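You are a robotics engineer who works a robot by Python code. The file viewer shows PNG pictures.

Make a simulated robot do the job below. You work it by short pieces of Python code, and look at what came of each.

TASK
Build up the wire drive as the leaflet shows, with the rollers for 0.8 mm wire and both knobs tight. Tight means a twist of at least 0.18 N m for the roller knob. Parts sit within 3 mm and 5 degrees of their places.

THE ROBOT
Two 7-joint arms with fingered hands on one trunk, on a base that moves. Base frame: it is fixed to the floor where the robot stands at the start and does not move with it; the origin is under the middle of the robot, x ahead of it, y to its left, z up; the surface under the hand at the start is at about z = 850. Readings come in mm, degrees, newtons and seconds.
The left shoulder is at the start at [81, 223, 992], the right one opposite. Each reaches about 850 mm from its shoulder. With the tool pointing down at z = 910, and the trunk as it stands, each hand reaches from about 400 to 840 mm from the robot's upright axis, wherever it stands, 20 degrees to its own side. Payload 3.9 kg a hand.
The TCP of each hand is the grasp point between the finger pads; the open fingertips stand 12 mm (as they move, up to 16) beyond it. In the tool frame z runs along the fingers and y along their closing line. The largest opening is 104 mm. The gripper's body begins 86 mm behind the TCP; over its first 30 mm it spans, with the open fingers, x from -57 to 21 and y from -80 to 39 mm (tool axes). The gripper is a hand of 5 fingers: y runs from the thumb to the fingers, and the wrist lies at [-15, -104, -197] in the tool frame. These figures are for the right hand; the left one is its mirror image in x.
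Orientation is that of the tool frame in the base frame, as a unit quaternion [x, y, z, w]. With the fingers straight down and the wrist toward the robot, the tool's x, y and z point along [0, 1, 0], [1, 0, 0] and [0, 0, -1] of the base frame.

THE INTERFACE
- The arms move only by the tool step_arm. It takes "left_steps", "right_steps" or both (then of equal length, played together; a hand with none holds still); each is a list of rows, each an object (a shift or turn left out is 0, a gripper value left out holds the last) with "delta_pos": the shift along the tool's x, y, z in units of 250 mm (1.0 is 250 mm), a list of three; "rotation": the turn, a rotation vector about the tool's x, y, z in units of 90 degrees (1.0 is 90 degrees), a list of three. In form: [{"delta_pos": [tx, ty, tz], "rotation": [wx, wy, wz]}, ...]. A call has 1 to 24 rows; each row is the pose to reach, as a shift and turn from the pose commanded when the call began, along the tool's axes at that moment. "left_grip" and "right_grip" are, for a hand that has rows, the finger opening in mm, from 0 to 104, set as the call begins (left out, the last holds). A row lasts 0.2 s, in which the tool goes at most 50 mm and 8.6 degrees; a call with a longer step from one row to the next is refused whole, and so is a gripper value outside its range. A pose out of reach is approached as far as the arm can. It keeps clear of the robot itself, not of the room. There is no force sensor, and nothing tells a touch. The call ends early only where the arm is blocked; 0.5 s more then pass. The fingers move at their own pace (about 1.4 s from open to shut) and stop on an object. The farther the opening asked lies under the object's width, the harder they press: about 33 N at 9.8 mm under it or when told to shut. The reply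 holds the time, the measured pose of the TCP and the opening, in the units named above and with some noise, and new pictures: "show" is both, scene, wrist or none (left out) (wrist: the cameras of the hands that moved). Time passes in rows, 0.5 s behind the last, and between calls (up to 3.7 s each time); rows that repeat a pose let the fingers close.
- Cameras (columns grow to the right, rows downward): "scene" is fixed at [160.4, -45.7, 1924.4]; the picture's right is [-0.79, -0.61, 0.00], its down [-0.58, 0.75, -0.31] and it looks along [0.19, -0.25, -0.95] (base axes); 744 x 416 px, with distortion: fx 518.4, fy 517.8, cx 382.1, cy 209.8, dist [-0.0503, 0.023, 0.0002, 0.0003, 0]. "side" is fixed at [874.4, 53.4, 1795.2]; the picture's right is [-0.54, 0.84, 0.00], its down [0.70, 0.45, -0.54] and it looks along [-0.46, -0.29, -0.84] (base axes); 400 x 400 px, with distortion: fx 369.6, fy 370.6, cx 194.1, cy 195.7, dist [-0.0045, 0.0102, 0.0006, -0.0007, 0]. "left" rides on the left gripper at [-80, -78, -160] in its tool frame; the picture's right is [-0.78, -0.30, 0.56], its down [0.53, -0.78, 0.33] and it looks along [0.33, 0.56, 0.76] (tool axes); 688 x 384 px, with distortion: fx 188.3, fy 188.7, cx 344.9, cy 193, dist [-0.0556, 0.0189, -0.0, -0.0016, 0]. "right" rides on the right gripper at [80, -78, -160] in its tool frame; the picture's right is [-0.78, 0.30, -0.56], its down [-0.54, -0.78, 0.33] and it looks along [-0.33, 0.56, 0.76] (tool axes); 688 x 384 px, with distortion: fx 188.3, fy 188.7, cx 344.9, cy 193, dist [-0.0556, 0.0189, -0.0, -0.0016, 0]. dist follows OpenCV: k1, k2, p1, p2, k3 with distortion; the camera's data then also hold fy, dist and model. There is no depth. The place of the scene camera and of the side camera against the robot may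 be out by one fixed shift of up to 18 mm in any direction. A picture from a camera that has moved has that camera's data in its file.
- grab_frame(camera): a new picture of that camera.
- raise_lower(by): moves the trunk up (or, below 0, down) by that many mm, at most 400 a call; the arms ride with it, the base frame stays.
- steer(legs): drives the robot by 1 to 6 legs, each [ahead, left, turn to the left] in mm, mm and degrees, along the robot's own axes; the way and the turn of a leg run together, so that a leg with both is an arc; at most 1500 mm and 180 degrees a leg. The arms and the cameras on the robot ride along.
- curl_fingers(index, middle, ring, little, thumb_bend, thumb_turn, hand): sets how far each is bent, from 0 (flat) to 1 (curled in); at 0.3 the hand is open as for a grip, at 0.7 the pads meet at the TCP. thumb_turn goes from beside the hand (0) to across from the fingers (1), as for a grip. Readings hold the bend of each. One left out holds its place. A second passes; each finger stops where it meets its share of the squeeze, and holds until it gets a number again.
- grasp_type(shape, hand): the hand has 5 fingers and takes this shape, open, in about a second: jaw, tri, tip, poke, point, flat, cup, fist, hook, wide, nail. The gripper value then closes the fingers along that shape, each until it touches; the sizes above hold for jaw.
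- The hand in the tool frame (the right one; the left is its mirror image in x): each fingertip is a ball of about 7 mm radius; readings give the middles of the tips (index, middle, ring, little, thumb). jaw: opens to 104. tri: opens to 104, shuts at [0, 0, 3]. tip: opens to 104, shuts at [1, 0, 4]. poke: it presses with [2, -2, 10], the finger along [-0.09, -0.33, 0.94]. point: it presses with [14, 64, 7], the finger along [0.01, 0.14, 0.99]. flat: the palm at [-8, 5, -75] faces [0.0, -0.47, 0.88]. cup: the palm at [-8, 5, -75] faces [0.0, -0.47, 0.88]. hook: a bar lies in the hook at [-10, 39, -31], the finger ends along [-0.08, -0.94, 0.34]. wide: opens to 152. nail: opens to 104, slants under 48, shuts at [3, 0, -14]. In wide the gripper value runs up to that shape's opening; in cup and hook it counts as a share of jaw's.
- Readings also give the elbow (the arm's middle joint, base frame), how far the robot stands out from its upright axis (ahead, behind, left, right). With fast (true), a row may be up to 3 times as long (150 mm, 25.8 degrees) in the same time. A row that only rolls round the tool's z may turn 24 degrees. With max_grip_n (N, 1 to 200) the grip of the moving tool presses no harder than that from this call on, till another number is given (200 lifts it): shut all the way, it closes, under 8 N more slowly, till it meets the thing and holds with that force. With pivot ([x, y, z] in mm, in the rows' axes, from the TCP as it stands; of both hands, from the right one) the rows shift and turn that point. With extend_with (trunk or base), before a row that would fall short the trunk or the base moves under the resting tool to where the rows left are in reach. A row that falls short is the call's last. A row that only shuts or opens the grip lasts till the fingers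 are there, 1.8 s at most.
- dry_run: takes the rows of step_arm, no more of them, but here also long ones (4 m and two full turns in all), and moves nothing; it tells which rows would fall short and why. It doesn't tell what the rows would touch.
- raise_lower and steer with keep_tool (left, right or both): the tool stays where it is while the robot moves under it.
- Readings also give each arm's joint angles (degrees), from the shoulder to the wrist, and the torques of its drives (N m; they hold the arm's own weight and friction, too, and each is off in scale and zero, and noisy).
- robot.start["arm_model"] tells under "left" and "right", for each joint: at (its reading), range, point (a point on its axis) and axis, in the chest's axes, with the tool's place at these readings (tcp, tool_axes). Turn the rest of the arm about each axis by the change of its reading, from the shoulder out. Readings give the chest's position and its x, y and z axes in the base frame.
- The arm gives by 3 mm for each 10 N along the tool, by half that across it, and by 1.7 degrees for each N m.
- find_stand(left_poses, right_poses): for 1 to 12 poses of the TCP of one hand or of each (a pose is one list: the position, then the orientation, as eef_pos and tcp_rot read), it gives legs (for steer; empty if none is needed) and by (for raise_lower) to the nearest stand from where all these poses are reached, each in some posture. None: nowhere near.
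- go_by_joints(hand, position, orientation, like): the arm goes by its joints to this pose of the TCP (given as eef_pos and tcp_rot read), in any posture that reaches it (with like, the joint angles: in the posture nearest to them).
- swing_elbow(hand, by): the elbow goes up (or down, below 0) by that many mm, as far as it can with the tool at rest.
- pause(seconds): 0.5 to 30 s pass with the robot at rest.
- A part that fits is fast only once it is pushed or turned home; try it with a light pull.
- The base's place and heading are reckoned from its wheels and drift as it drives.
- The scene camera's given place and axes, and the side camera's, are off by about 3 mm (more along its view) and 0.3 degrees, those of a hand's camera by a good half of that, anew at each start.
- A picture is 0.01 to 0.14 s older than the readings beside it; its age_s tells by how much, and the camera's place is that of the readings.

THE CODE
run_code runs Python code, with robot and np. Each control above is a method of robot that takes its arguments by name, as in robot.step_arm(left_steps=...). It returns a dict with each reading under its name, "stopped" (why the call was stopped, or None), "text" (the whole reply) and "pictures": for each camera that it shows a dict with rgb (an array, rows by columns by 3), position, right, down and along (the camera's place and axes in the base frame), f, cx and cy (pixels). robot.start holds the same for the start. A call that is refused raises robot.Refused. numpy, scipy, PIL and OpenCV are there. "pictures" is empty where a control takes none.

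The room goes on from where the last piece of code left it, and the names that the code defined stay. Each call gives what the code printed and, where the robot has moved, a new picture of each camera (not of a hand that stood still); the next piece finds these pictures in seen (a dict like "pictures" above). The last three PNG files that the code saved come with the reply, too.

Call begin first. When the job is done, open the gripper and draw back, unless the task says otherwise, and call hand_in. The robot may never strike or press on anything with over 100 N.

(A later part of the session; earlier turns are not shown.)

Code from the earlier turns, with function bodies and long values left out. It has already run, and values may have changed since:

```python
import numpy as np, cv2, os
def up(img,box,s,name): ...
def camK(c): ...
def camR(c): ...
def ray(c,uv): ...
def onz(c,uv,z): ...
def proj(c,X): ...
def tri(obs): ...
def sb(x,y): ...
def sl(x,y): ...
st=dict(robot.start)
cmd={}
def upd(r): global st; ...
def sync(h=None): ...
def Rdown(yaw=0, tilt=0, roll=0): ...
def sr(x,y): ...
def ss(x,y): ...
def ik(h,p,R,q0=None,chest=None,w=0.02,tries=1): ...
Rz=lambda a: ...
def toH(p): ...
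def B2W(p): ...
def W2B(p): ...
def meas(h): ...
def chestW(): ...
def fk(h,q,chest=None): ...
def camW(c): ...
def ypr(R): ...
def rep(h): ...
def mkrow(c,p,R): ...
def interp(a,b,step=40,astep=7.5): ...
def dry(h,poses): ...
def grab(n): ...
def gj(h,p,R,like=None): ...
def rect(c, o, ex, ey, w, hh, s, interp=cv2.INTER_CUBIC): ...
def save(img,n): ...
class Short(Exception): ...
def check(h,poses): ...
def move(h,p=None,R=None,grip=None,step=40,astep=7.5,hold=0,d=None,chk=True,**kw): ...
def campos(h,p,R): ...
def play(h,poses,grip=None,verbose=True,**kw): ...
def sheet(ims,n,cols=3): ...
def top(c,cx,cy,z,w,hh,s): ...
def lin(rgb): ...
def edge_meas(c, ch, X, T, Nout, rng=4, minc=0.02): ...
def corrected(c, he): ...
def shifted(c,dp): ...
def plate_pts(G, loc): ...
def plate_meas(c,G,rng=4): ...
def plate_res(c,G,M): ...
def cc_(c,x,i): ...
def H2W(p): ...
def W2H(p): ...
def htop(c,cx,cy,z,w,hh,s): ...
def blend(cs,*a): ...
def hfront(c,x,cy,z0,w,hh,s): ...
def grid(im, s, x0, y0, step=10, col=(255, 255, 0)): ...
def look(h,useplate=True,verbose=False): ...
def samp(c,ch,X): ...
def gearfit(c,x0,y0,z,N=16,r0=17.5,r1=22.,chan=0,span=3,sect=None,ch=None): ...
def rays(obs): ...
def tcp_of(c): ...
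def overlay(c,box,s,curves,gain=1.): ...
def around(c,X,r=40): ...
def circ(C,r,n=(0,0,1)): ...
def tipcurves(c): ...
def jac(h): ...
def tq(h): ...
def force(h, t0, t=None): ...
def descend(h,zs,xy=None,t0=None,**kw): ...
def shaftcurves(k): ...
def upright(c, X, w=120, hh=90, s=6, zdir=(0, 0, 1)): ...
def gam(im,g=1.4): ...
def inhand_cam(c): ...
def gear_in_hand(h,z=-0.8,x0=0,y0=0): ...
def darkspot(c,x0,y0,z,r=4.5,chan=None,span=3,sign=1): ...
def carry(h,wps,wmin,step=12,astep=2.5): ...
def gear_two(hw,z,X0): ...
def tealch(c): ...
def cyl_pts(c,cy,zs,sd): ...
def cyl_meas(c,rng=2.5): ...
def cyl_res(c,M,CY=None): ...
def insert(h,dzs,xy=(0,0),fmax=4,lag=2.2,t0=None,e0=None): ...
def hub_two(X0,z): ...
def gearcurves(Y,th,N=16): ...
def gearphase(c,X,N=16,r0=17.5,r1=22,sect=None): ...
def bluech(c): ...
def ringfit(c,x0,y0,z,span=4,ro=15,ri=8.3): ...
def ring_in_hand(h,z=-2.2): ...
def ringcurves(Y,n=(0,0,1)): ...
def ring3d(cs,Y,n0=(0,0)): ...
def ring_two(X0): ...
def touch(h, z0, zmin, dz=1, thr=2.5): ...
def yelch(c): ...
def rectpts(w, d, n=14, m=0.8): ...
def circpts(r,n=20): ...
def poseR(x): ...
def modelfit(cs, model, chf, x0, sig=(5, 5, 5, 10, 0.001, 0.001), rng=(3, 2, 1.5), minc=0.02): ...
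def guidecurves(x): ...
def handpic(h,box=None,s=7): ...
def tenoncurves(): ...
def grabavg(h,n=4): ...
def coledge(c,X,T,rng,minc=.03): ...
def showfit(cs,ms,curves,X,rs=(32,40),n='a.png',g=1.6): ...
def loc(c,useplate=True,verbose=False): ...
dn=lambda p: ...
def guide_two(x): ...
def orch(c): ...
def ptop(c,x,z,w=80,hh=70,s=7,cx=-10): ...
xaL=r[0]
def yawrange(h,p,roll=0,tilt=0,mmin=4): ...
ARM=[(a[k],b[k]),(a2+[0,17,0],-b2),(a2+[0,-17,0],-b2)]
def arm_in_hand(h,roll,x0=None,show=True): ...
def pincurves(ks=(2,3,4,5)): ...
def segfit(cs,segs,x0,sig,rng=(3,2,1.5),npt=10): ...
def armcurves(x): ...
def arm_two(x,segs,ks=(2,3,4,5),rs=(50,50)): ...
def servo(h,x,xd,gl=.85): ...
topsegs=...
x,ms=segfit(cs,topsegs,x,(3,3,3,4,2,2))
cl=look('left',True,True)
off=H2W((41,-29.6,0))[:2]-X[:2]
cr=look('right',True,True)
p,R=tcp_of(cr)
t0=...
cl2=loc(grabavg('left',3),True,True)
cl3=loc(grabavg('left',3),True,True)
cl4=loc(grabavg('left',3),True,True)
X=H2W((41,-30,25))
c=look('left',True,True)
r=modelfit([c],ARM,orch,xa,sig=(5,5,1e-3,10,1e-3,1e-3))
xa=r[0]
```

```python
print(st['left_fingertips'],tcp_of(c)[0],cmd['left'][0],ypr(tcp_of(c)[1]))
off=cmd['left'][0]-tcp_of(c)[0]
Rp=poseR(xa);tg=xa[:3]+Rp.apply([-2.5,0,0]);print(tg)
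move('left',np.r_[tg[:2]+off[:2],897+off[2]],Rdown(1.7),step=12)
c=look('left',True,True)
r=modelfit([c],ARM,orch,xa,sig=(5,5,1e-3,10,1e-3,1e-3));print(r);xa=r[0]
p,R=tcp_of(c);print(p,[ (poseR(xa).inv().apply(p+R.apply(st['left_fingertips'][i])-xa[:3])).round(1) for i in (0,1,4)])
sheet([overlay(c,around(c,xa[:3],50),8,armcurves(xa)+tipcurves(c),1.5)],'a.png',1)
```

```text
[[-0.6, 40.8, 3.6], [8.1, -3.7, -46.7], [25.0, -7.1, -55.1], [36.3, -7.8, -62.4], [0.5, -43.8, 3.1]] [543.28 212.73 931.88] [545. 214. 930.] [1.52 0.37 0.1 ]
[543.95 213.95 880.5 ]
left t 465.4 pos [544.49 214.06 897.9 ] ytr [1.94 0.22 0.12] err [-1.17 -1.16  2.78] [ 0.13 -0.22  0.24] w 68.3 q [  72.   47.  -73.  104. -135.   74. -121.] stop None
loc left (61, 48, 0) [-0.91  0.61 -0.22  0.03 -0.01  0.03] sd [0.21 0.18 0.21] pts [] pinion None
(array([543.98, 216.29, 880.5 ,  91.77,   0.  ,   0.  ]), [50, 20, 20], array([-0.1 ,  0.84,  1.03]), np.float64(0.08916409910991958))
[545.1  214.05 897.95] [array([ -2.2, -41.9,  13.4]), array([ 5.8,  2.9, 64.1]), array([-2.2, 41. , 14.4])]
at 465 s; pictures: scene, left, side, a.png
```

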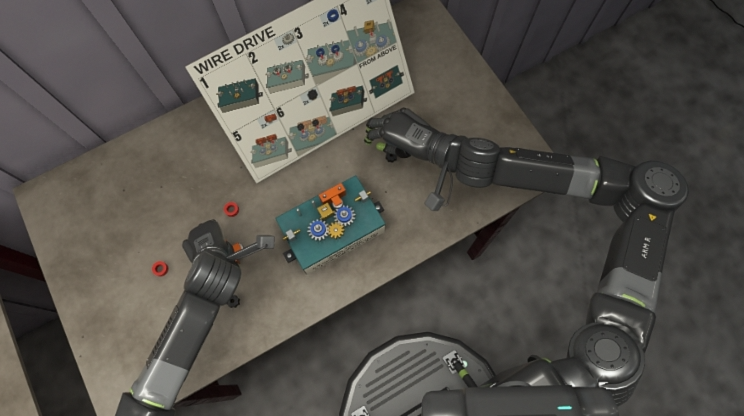

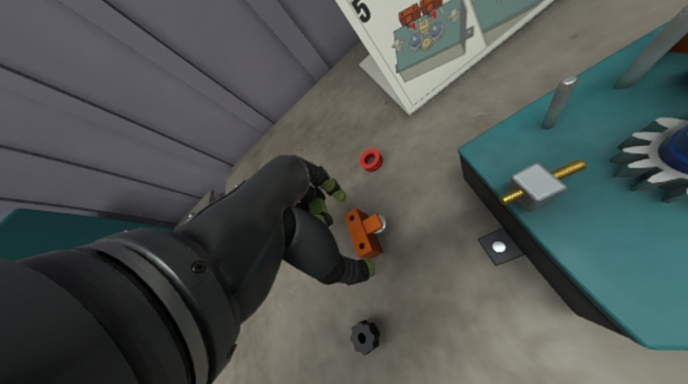

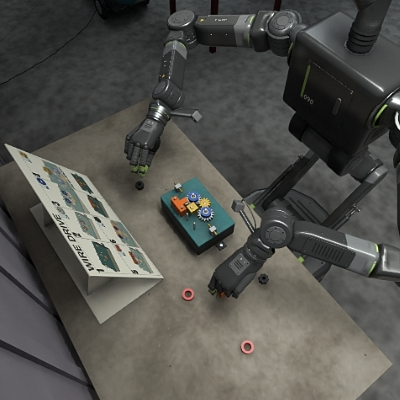

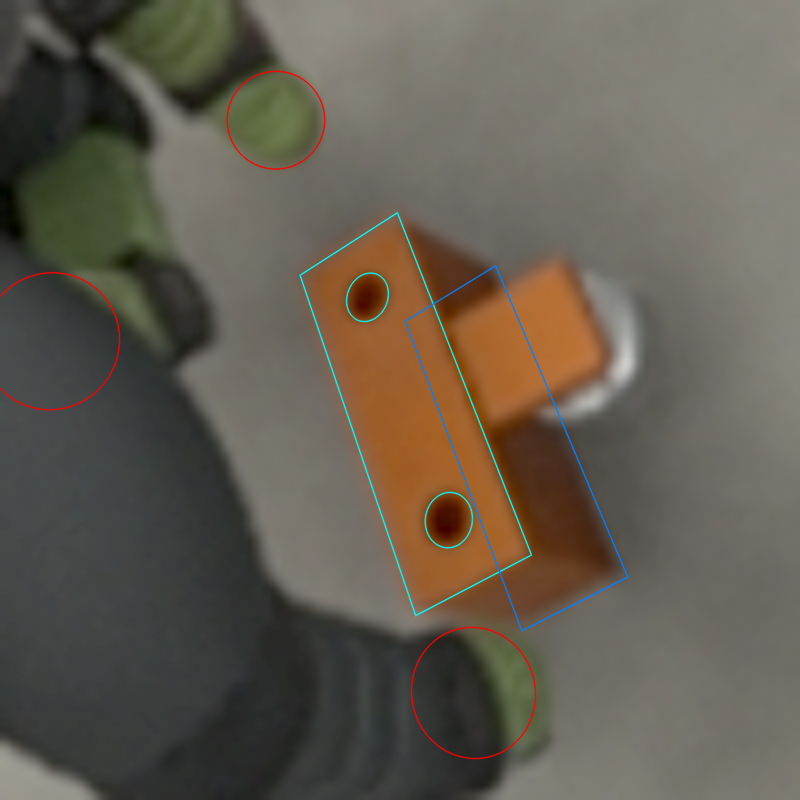

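```python
move('left',d=(-0.5,0,-20.5),step=8)
move('left',grip=0,hold=8,max_grip_n=10)
c=look('left',True,True)
r=modelfit([c],ARM,orch,xa,sig=(5,5,1e-3,10,1e-3,1e-3));print(r);xa=r[0]
p,R=tcp_of(c);print(p,[ (poseR(xa).inv().apply(p+R.apply(st['left_fingertips'][i])-xa[:3])).round(1) for i in (0,1,4)])
i1=overlay(c,around(c,xa[:3],45),8,armcurves(xa)+tipcurves(c),1.5)
move('left',d=(0,0,6),step=2,hold=4)
c2=look('left',True,True)
xb=xa+[0,0,6,0,0,0]
r=modelfit([c2],ARM,orch,xb,sig=(5,5,1e-3,10,1e-3,1e-3));print(r);xb=r[0]
i2=overlay(c2,around(c2,xb[:3],45),8,armcurves(xb)+tipcurves(c2),1.5)
sheet([i1,i2],'a.png',2)
```

```text
left t 466.7 pos [544.84 215.06 875.  ] ytr [ 1.94  0.25 -0.04] err [-0.33 -0.15  0.38] [-0.03 -0.25  0.24] w 68.3 q [  70.   47.  -74.  104. -137.   72. -120.] stop None
left t 469.7 pos [545.09 215.49 875.  ] ytr [ 1.94  0.25 -0.04] err [-0.07  0.28  0.38] [-0.03 -0.25  0.24] w 44.8 q [  70.   47.  -74.  104. -137.   72. -120.] stop None
loc left (78, 26, 0) [ 0.83  0.67  0.37  0.01 -0.01  0.03] sd [0.19 0.17 0.29] pts [] pinion None
(array([542.02, 216.48, 880.5 ,  91.95,   0.  ,   0.  ]), [46, 20, 19], array([-0.34,  0.72,  0.9 ]), np.float64(0.1059430233176779))
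[544.38 215.76 876.17] [array([ -0.2, -31.4,  -7.7]), array([ 7.8,  0.8, 54.5]), array([-1. , 30.3, -7.7])]
left t 471.2 pos [544.78 214.93 881.5 ] ytr [ 1.94  0.25 -0.04] err [-0.38 -0.28  0.88] [-0.03 -0.25  0.24] w 44.8 q [  71.   47.  -74.  104. -136.   72. -120.] stop None
loc left (77, 36, 0) [ 0.42 -0.93  0.38  0.01 -0.02  0.05] sd [0.2  0.16 0.28] pts [] pinion None
(array([542.82, 215.16, 886.5 ,  91.96,   0.  ,   0.  ]), [46, 20, 20], array([-0.48,  0.7 ,  0.85]), np.float64(0.0967831805392783))
at 471 s; pictures: scene, left, side, a.png
```

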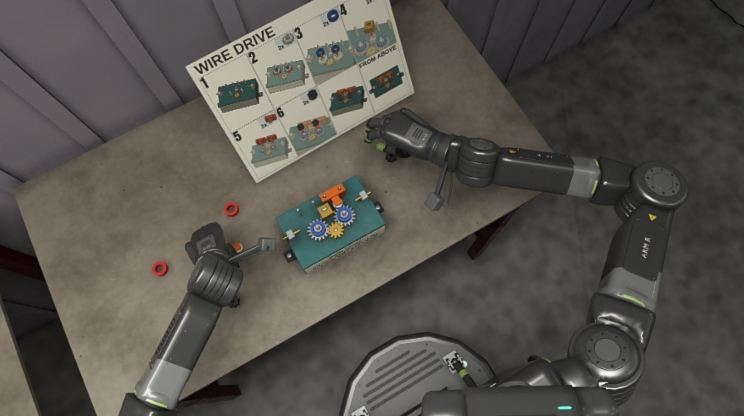

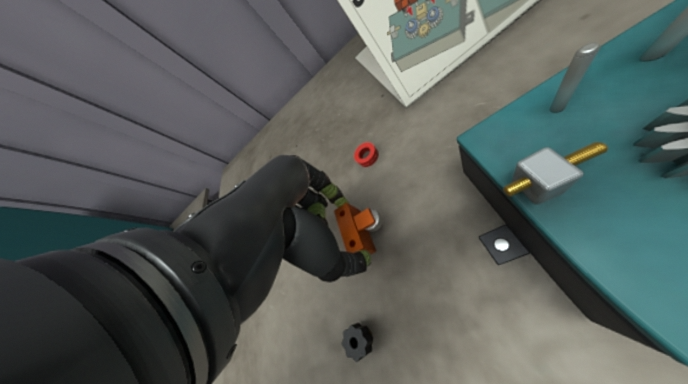

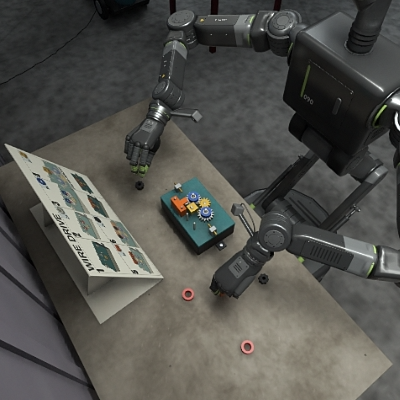

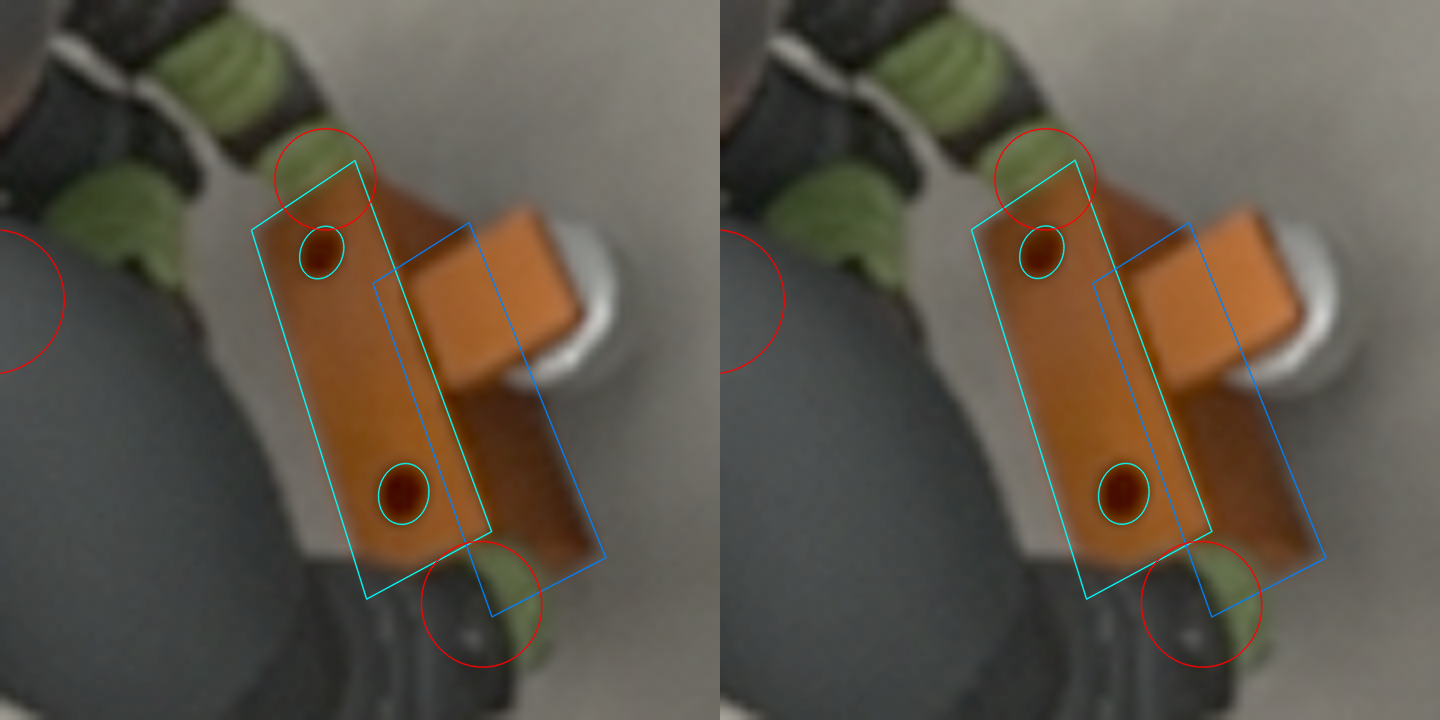

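```python
for pt in [(405,170),(385,130),(385,60),(380,0),(605,60),(605,0),(470,170),(520,165),(450,-160)]:
    a=yawrange('left',(*pt,877));b=yawrange('right',(*pt,877))
    print(pt,'left',[x and x[0] for x in a],'right',[x and x[0] for x in b],a[1],b[0])
```

```text
(405, 170) left [180, -50] right [160, -20] (-50, [88.0, 62.0, -101.0, 123.0, -111.0, 43.0, -163.0]) (160, [82.0, -18.0, -85.0, 39.0, 113.0, -95.0, -103.0])
(385, 130) left [180, -60] right [180, -40] (-60, [92.0, 56.0, -105.0, 124.0, -108.0, 41.0, -167.0]) (180, [84.0, -14.0, -92.0, 48.0, 117.0, -101.0, -115.0])
(385, 60) left [180, -60] right [180, -70] (-60, [94.0, 43.0, -107.0, 122.0, -116.0, 42.0, -151.0]) (180, [86.0, -0.0, -94.0, 66.0, 119.0, -98.0, -113.0])
(380, 0) left [180, -70] right [180, -60] (-70, [98.0, 31.0, -111.0, 116.0, -109.0, 36.0, -156.0]) (180, [87.0, 11.0, -96.0, 77.0, 120.0, -96.0, -113.0])
(605, 60) left [80, -40] right [90, -50] (-40, [90.0, 25.0, -99.0, 75.0, -99.0, 43.0, -166.0]) (90, [80.0, -4.0, -65.0, 27.0, 95.0, -73.0, -67.0])
(605, 0) left [60, -40] right [100, -70] (-40, [90.0, 16.0, -100.0, 70.0, -101.0, 43.0, -160.0]) (100, [81.0, -1.0, -63.0, 22.0, 97.0, -82.0, -83.0])
(470, 170) left [180, -40] right [130, -20] (-40, [90.0, 55.0, -101.0, 112.0, -113.0, 44.0, -154.0]) (130, [80.0, -14.0, -77.0, 34.0, 107.0, -84.0, -85.0])
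(520, 165) left [180, -40] right [110, -20] (-40, [91.0, 48.0, -101.0, 101.0, -105.0, 42.0, -162.0]) (110, [80.0, -13.0, -73.0, 30.0, 102.0, -76.0, -73.0])
(450, -160) left [20, -70] right [180, -90] (-70, [91.0, 3.0, -101.0, 82.0, -99.0, 42.0, -167.0]) (180, [91.0, 26.0, -103.0, 70.0, 119.0, -104.0, -135.0])
at 471 s; pictures: none, as the robot has not moved
```

```python
z0=cmd['left'][0][2]
carry('left',[((545,215,895),Rdown(1.7)),((480,185,895),Rdown(-15)),((400,172,895),Rdown(-42))],40,step=10,astep=2.2)
move('left',(400,172,880),step=4)
c=look('left',True,True)
p,R=tcp_of(c)
xb=np.r_[p[:2]+Rz(-42).apply([-2,0,0])[:2],p[2]+4.3,48.2,0,0]
r=modelfit([c],ARM,orch,xb,sig=(5,5,1e-3,10,1e-3,1e-3));print(r,p);xb=r[0]
sheet([overlay(c,around(c,xb[:3],45),8,armcurves(xb)+tipcurves(c),1.5)],'a.png',1)
```

```text
left t 472.1 pos [546.28 213.92 895.8 ] ytr [1.94 0.22 0.12] err [ 1.28 -1.08  0.8 ] [ 0.13 -0.22  0.24] w 44.8 q [  72.   47.  -73.  104. -135.   74. -121.] stop None
left t 474.1 pos [480.81 185.13 896.4 ] ytr [-14.88   0.15   0.05] err [0.81 0.13 1.4 ] [ 0.01 -0.16  0.12] w 44.8 q [  70.   54.  -74.  117. -131.   68. -130.] stop None
left t 477.2 pos [401.58 173.28 895.5 ] ytr [-41.82   0.03   0.11] err [1.58 1.28 0.5 ] [ 0.07 -0.09  0.18] w 45.5 q [  69.   63.  -75.  128. -118.   57. -155.] stop None
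left t 478.3 pos [401.23 170.97 880.3 ] ytr [-41.82   0.03   0.11] err [ 1.23 -1.03  0.3 ] [ 0.07 -0.09  0.18] w 45.4 q [  67.   62.  -76.  127. -120.   55. -154.] stop None
loc left (132, 14, 3) [ 0.89 -0.6   0.55  0.05  0.01 -0.03] sd [0.35 0.35 0.4 ] pts [[0.04, -0.11], [-0.25, -0.21], [-0.23, -0.31]] pinion -0.5
(array([399.77, 171.82, 884.88,  47.49,   0.  ,  -0.  ]), [46, 20, 20], array([-0.3 ,  0.66,  1.  ]), np.float64(0.08066793571216857)) [401.37 169.98 880.58]
at 478 s; pictures: scene, left, side, a.png
```

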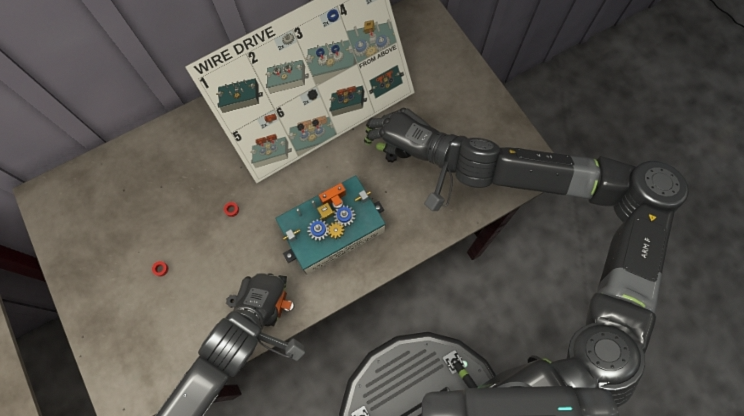

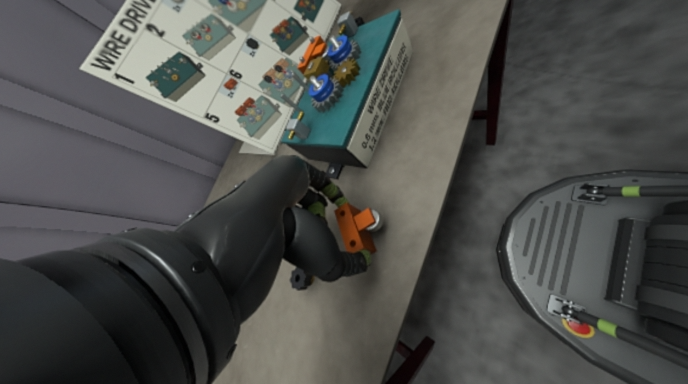

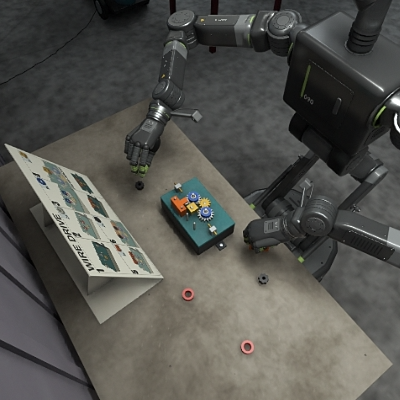

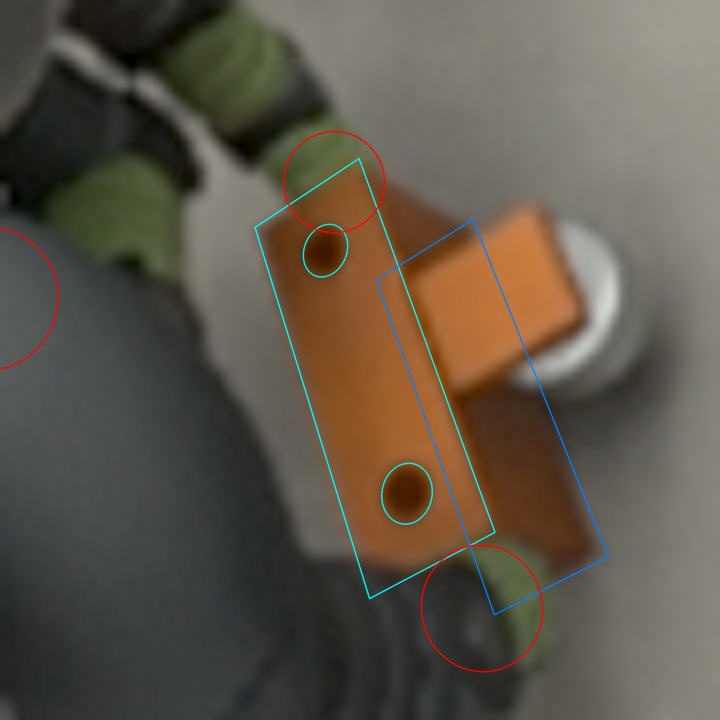

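```python
insert('left',[1,1,1,1,1,1,1],fmax=2.5)
move('left',grip=66,hold=5)
move('left',d=(0,0,30),step=6)
c=look('left',True,True)
xa=np.r_[xb[:2],880.5,xb[3],0,0]
r=modelfit([c],ARM,orch,xa,sig=(5,5,1e-3,10,1e-3,1e-3));print(r);xa=r[0]
sheet([overlay(c,around(c,xa[:3],45),8,armcurves(xa)+tipcurves(c),1.5)],'a.png',1)
move('left',d=(0,0,60),step=20)
```

```text
H z -29.2 err [ 1.1  -0.98  1.2 ] F [0. 0. 0.] w 45.4
H z -30.2 err [ 0.18 -0.59  1.3 ] F [0.12 0.15 0.21] w 45.4
H z -31.2 err [ 0.09 -0.63  0.7 ] F [-0.02 -0.17 -0.03] w 45.4
H z -32.2 err [ 1.69 -1.38  0.8 ] F [-0.91  0.57  0.87] w 45.4
H z -33.2 err [ 1.45 -1.05  1.4 ] F [-0.52  0.11  0.51] w 45.4
H z -34.2 err [-0.57 -1.12  2.1 ] F [-2.42  0.86  0.19] w 45.4
H z -35.2 err [-0.26 -1.1   2.7 ] F [-2.63  1.31 -2.18] w 45.9
left t 484.0 pos [400.05 172.   874.8 ] ytr [-41.82   0.03   0.11] err [ 0.05 -0.    1.8 ] [ 0.07 -0.09  0.18] w 67.3 q [  66.   63.  -76.  127. -121.   55. -154.] stop None
left t 485.5 pos [400.34 172.34 902.3 ] ytr [-41.82   0.14   0.09] err [ 0.34  0.34 -0.7 ] [-0.03 -0.16  0.18] w 67.3 q [  70.   63.  -74.  128. -116.   58. -155.] stop None
loc left (137, 18, 2) [-0.03  1.89 -0.53  0.12  0.01  0.01] sd [0.32 0.4  0.46] pts [[-0.17, -0.2], [-0.23, -0.21]] pinion None
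(array([398.6 , 172.6 , 880.5 ,  48.21,   0.  ,  -0.  ]), [50, 20, 20], array([-0.11,  0.82,  1.01]), np.float64(0.09206418998431602))
left t 486.6 pos [399.89 172.37 965.1 ] ytr [-41.82   0.03   0.11] err [-0.11  0.37  2.1 ] [ 0.07 -0.09  0.18] w 67.3 q [  77.   63.  -69.  129. -107.   65. -155.] stop None
at 487 s; pictures: scene, left, side, a.png
```

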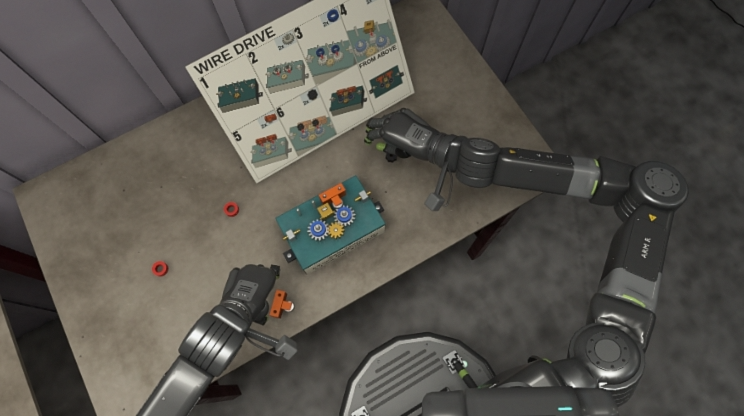

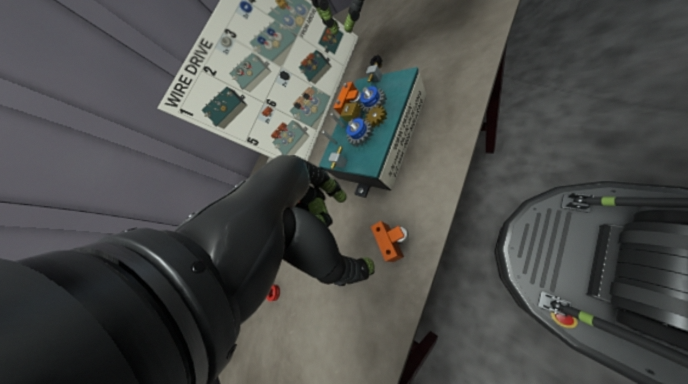

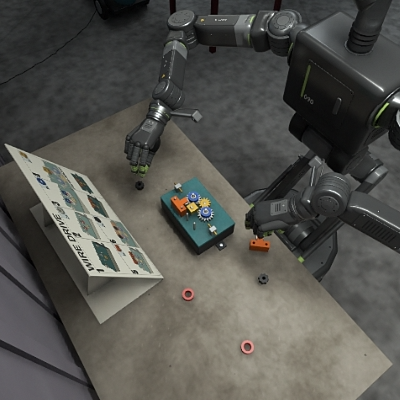

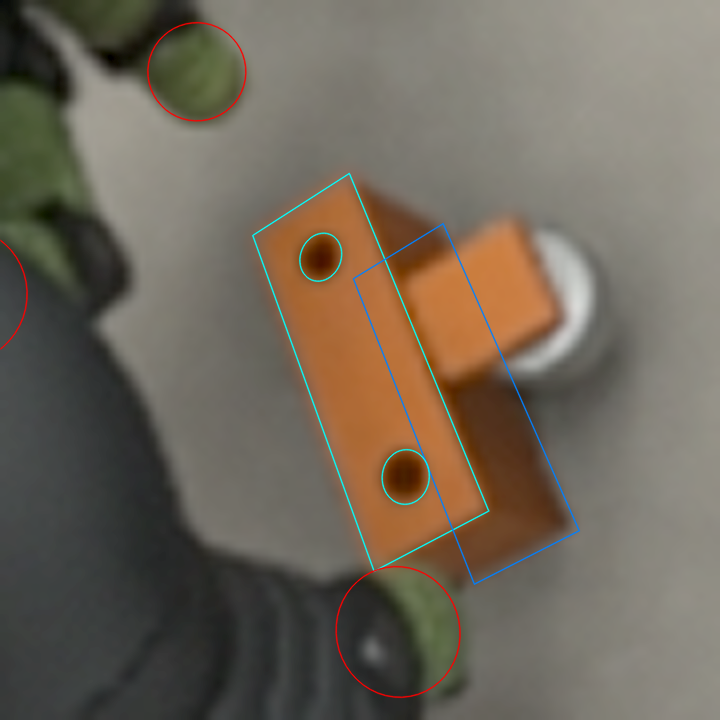

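```python
move('left',(500,330,1020),Rdown(-15,10))
move('left',(540,400,1020),Rdown(0,20),grip=10)
q=np.array([96,35,-87,91,104,-56,-42.])
for roll in (0,-8,-15):
    for p_,y_ in (((398,172,879),138),((398,172,980),138),(H2W((41,30,45)),90.5),(H2W((41,30,80)),90.5)):
        qq_,e,m=ik('right',np.array(p_,float),Rdown(y_,0,roll),q);print(roll,np.round(p_),y_,qq_.round(0),round(e,1),round(m,1))
```

```text
left t 488.6 pos [ 500.28  328.97 1022.  ] ytr [-14.87  10.16   0.08] err [ 0.28 -1.03  2.  ] [ 0.03 -0.18  0.13] w 67.3 q [  77.   75.  -63.  114. -109.   59. -154.] stop None
left t 489.7 pos [ 537.58  400.37 1021.9 ] ytr [ 0.29 20.16 -0.4 ] err [-2.42  0.37  1.9 ] [-0.4  -0.16  0.29] w 13.9 q [  71.   79.  -62.  110. -125.   49. -139.] stop None
0 [398 172 879] 138 [ 79.  -7. -82.  59. 108. -81. -76.] 0.1 16.0
0 [398 172 980] 138 [ 90.  -7. -80.  61. 117. -85. -70.] 0.1 16.5
0 [531.  33. 953.] 90.5 [ 82.  17. -71.  70.  99. -72. -42.] 0.0 40.0
0 [531.  33. 988.] 90.5 [ 86.  17. -71.  70. 101. -74. -40.] 0.0 39.9
-8 [398 172 879] 138 [ 76.  -2. -80.  69. 104. -74. -75.] 0.0 21.3
-8 [398 172 980] 138 [ 88.  -1. -78.  71. 112. -78. -70.] 0.0 21.5
-8 [531.  33. 953.] 90.5 [ 81.  20. -72.  79.  92. -67. -39.] 0.0 43.2
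-8 [531.  33. 988.] 90.5 [ 85.  20. -72.  79.  95. -69. -38.] 0.0 43.2
-15 [398 172 879] 138 [ 74.   2. -79.  77.  99. -69. -76.] 0.0 25.3
-15 [398 172 980] 138 [ 86.   2. -76.  79. 108. -73. -70.] 0.0 25.4
-15 [531.  33. 953.] 90.5 [ 80.  23. -72.  86.  85. -63. -36.] 0.0 45.6
-15 [531.  33. 988.] 90.5 [ 84.  23. -72.  86.  88. -65. -35.] 0.0 45.6
at 490 s; pictures: scene, left, side
```

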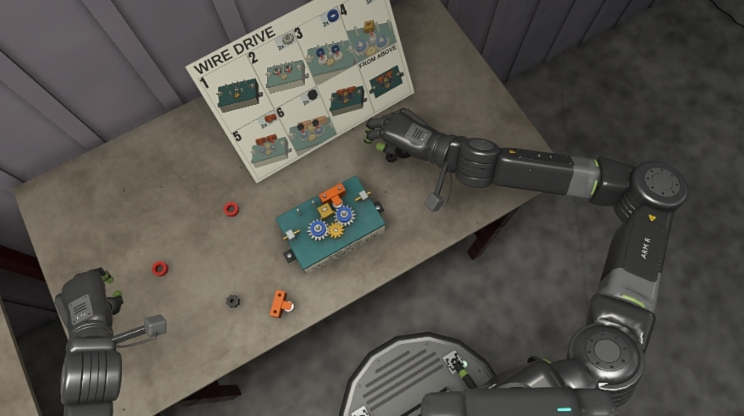

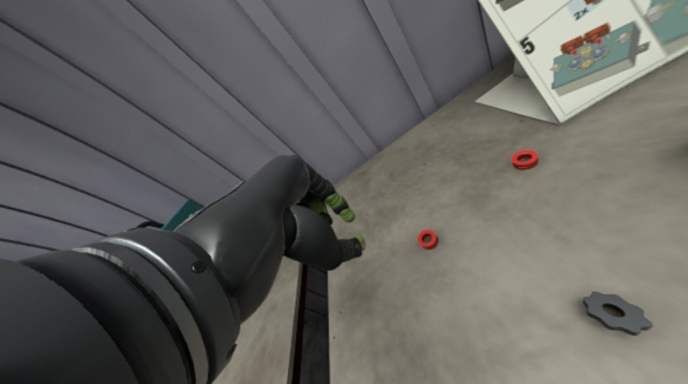

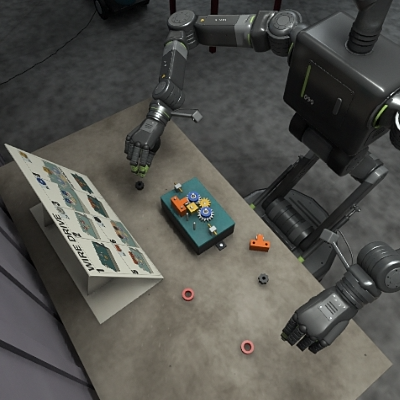

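```python
move('right',(540,-90,1020),Rdown(45,10,-5))
upd(robot.grasp_type(shape='tip',hand='right'))
move('right',(490,0,1015),Rdown(90,0,-15),grip=68)
move('right',(420,130,1000),Rdown(125,0,-15))
move('right',(398,171,925),Rdown(138.2,0,-15),step=20)
c=look('right',True,True)
r=modelfit([c],ARM,orch,xa,sig=(5,5,1e-3,10,1e-3,1e-3));print(r);xa2=r[0]
p,R=tcp_of(c);print(p,[ (poseR(xa2).inv().apply(p+R.apply(st['right_fingertips'][i])-xa2[:3])).round(1) for i in (0,1,4)])
sheet([overlay(c,around(c,xa2[:3],50),8,armcurves(xa2)+tipcurves(c),1.5)],'a.png',1)
```

```text
right t 491.7 pos [ 538.99  -88.24 1019.3 ] ytr [45.07 10.06 -4.77] err [-1.01  1.76 -0.7 ] [0.2  0.12 0.08] w 10.8 q [ 98.  46. -89. 105.  76. -49.  19.] stop None
right t 494.8 pos [ 488.17   -1.22 1015.1 ] ytr [ 89.84   0.16 -14.96] err [-1.83 -1.22  0.1 ] [ 0.15  0.04 -0.12] w 69.6 q [ 97.  33. -86.  99.  98. -56. -29.] stop None
right t 496.3 pos [419.1  129.23 999.2 ] ytr [124.77   0.22 -14.93] err [-0.9  -0.77 -0.8 ] [ 0.13  0.18 -0.17] w 69.6 q [ 92.  12. -82.  87. 110. -64. -58.] stop None
right t 497.9 pos [396.58 171.76 925.2 ] ytr [138.12   0.53 -15.21] err [-1.42  0.76  0.2 ] [0.5  0.24 0.05] w 69.6 q [ 84.   4. -85.  79. 110. -65. -74.] stop None
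loc right (47, 0, 0) [-0.49 -2.01 -0.78 -0.02  0.02 -0.02] sd [0.45 0.61 1.24] pts [] pinion None
(array([398.79, 171.7 , 880.5 ,  47.94,   0.  ,  -0.  ]), [49, 20, 20], array([-0.16,  0.89,  0.83]), np.float64(0.07066472440996102))
[396.36 169.76 925.  ] [array([-2.2, 42.1, 40.4]), array([-6.5, -3.4, 92. ]), array([ -1.7, -41.9,  41.1])]
at 498 s; pictures: scene, right, left, side, a.png
```

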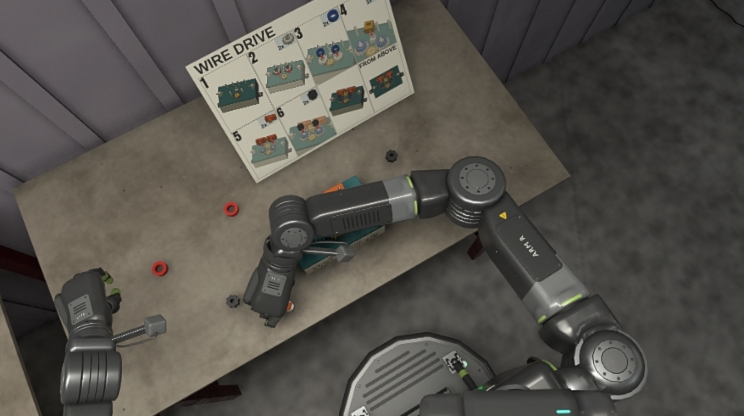

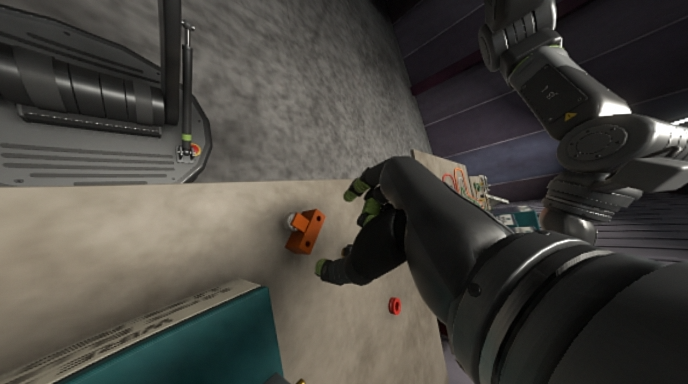

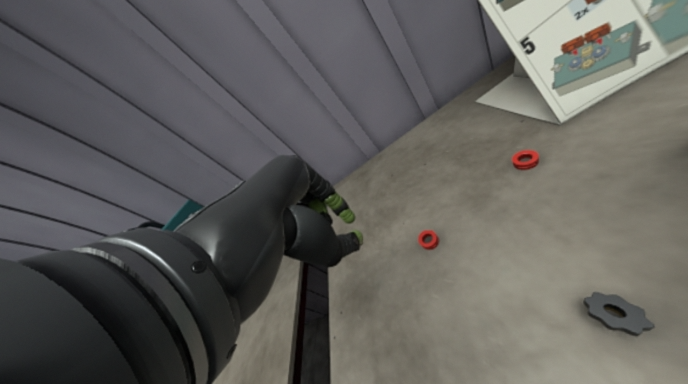

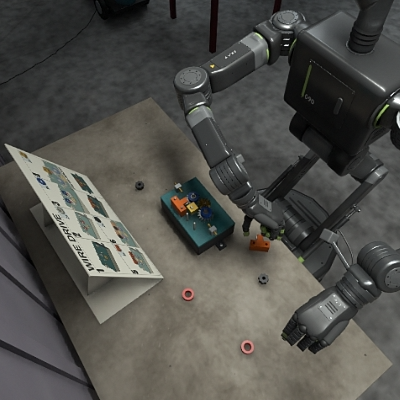

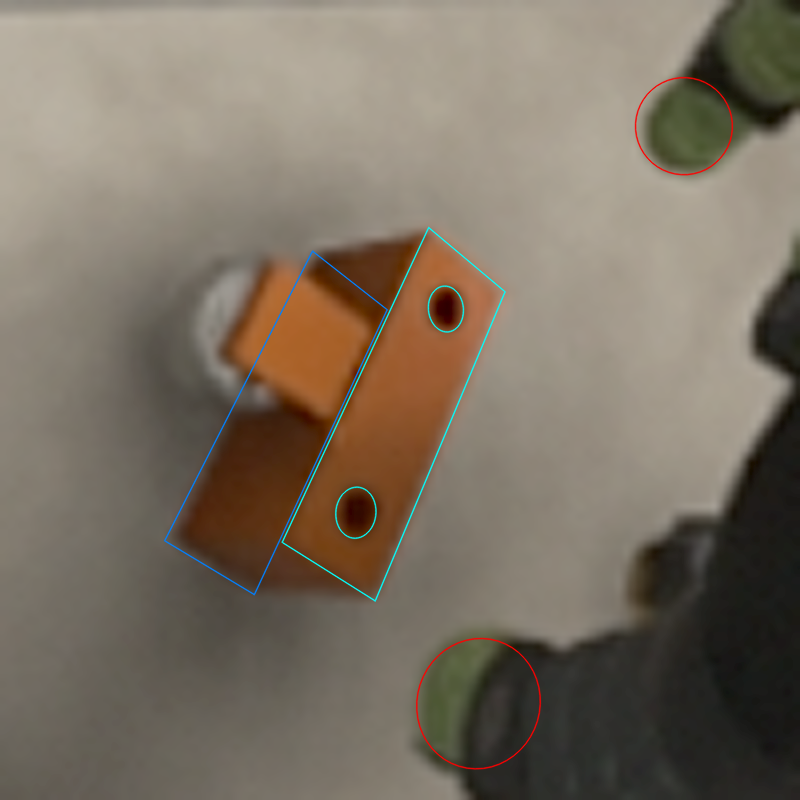

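```python
def tipsin(h,c,x):
    p,R=tcp_of(c);return np.array([poseR(x).inv().apply(p+R.apply(st[h+'_fingertips'][i])-x[:3]) for i in (0,4)])
move('right',d=(0,0,-28),step=10)
c=look('right',True,True)
xa2=modelfit([c],ARM,orch,xa2,sig=(5,5,1e-3,10,1e-3,1e-3))[0];tp=tipsin('right',c,xa2);print(xa2,tp)
m=tp.mean(0);d=poseR(xa2).apply(np.array([-1.5,0,m[2]])-m);print(d)
move('right',d=d+[0,0,-(m[2]+5.5)],step=6)
c=look('right',True,True)
xa2=modelfit([c],ARM,orch,xa2,sig=(5,5,1e-3,10,1e-3,1e-3))[0];tp=tipsin('right',c,xa2);print(xa2,tp)
sheet([overlay(c,around(c,xa2[:3],50),8,armcurves(xa2)+tipcurves(c),1.5)],'a.png',1)
```

```text
right t 498.9 pos [397.86 171.53 896.4 ] ytr [138.12   0.53 -15.21] err [-0.14  0.53 -0.6 ] [0.5  0.24 0.05] w 69.6 q [ 81.   3. -86.  77. 108. -64. -76.] stop None
loc right (32, 0, 0) [ 0.19 -0.77 -0.3  -0.01  0.   -0.  ] sd [0.37 0.5  0.83] pts [] pinion None
[399.18 171.38 880.5   47.59   0.     0.  ] [[ -0.89  42.84  10.22]
 [  0.03 -41.16  10.95]]
[-0.11 -1.35  0.  ]
right t 499.9 pos [398.06 171.83 882.  ] ytr [138.12   0.53 -15.21] err [0.17 2.19 1.09] [0.5  0.24 0.05] w 69.6 q [ 80.   3. -86.  77. 107. -63. -77.] stop None
loc right (26, 0, 0) [-0.14 -1.04 -0.76 -0.02  0.01 -0.  ] sd [0.48 0.66 1.  ] pts [] pinion None
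[399.29 171.18 880.5   48.23   0.     0.  ] [[  0.    42.23  -4.83]
 [ -0.   -41.78  -4.24]]
at 500 s; pictures: scene, right, side, a.png
```

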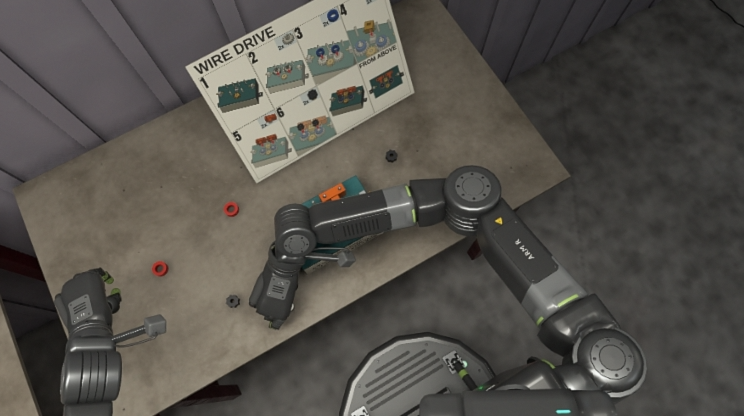

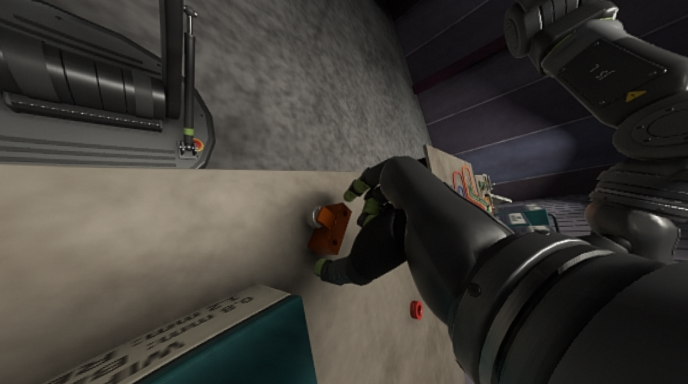

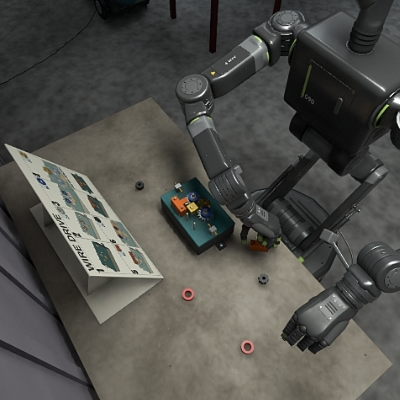

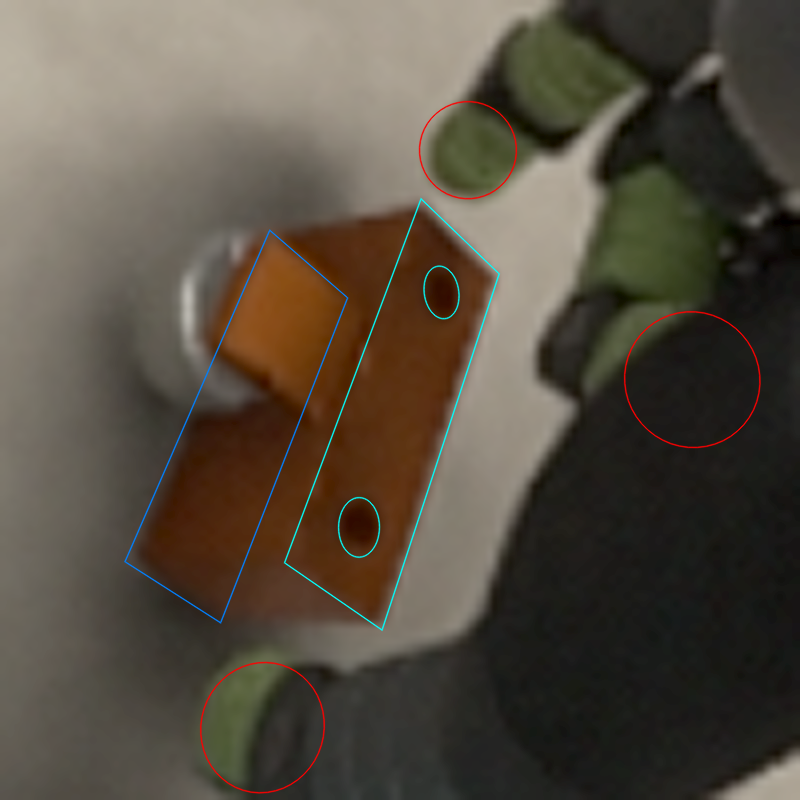

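```python
move('right',d=poseR(xa2).apply([-0.8,0,-1.2]),step=3)
move('right',grip=0,hold=8,max_grip_n=10)
c=look('right',True,True)
xa2=modelfit([c],ARM,orch,xa2,sig=(5,5,1e-3,10,1e-3,1e-3))[0];tp=tipsin('right',c,xa2);print(xa2,tp)
i1=overlay(c,around(c,xa2[:3],45),8,armcurves(xa2)+tipcurves(c),1.8)
move('right',d=(0,0,6),step=2,hold=4)
c2=look('right',True,True)
xb=modelfit([c2],ARM,orch,xa2+[0,0,6,0,0,0],sig=(5,5,1e-3,10,1e-3,1e-3))[0];print(xb,tipsin('right',c2,xb))
sheet([i1,overlay(c2,around(c2,xb[:3],45),8,armcurves(xb)+tipcurves(c2),1.8)],'a.png',2)
```

```text
right t 500.2 pos [397.14 170.92 879.9 ] ytr [138.12   0.53 -15.21] err [-0.22  1.87  0.19] [0.5  0.24 0.05] w 69.6 q [ 80.   3. -86.  77. 107. -63. -77.] stop None
right t 503.4 pos [397.18 170.82 879.8 ] ytr [138.1    0.64 -15.24] err [-0.18  1.77  0.09] [0.59 0.3  0.07] w 46.5 q [ 80.   3. -86.  77. 107. -63. -77.] stop None
[399.09 171.9  880.5   48.55  -0.     0.  ] [[ -1.72  30.81  -4.83]
 [ -1.45 -30.9   -4.66]]
right t 504.9 pos [396.93 171.16 886.1 ] ytr [138.12   0.53 -15.21] err [-0.43  2.11  0.39] [0.5  0.24 0.05] w 44.1 q [ 80.   3. -86.  77. 108. -63. -77.] stop None
[399.19 172.38 886.5   44.84  -0.     0.  ] [[ -1.41  31.29  -5.  ]
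 [  0.68 -29.29  -5.63]]
at 505 s; pictures: scene, right, side, a.png
```

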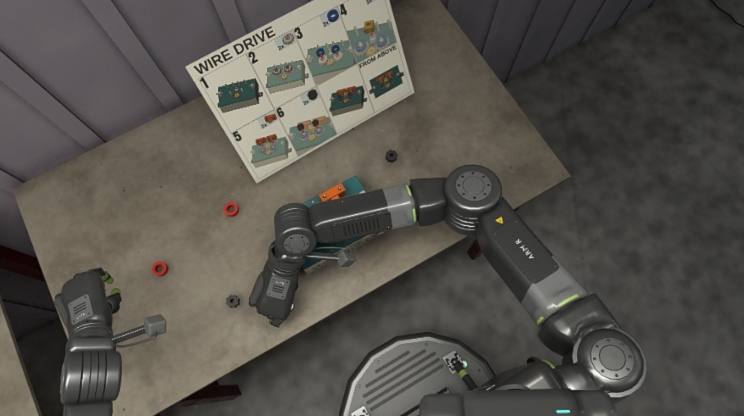

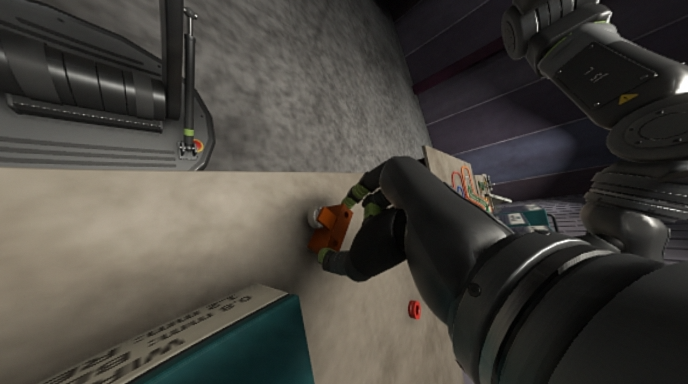

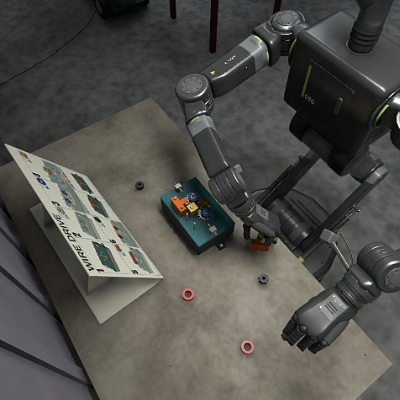

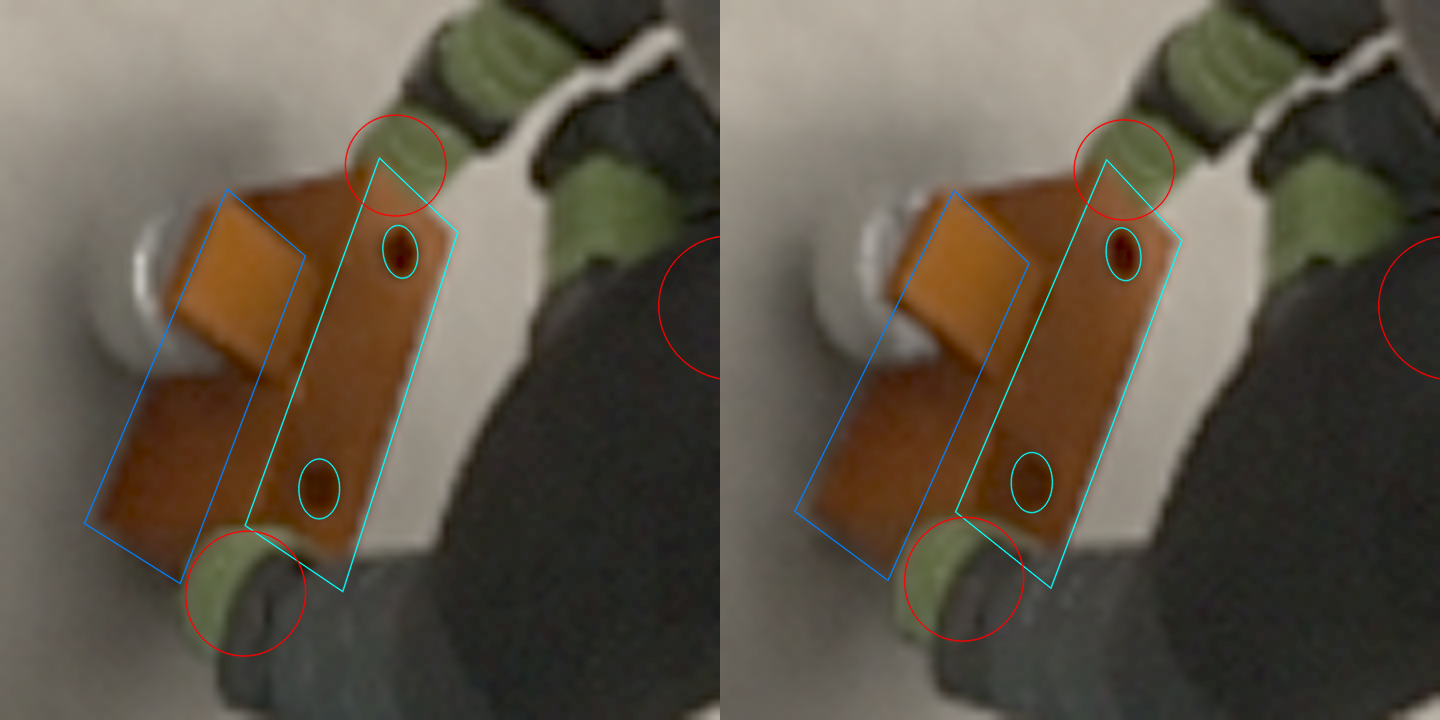

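```python
upd(robot.pause(seconds=3))
c3=loc(grabavg('right',3))
xb2=modelfit([c3],ARM,orch,xb,sig=(5,5,1e-3,10,1e-3,1e-3))[0];print(xb2,tipsin('right',c3,xb2),st['right_width'])
box=around(c2,xb[:3],45)
sheet([overlay(c2,box,8,[],2),overlay(c3,box,8,[],2)],'a.png',2)
```

```text
[400.03 172.65 886.5   47.12  -0.     0.  ] [[ -0.94  31.77  -4.99]
 [ -0.88 -29.54  -5.12]] 45.0
at 508 s; pictures: scene, side, a.png
```

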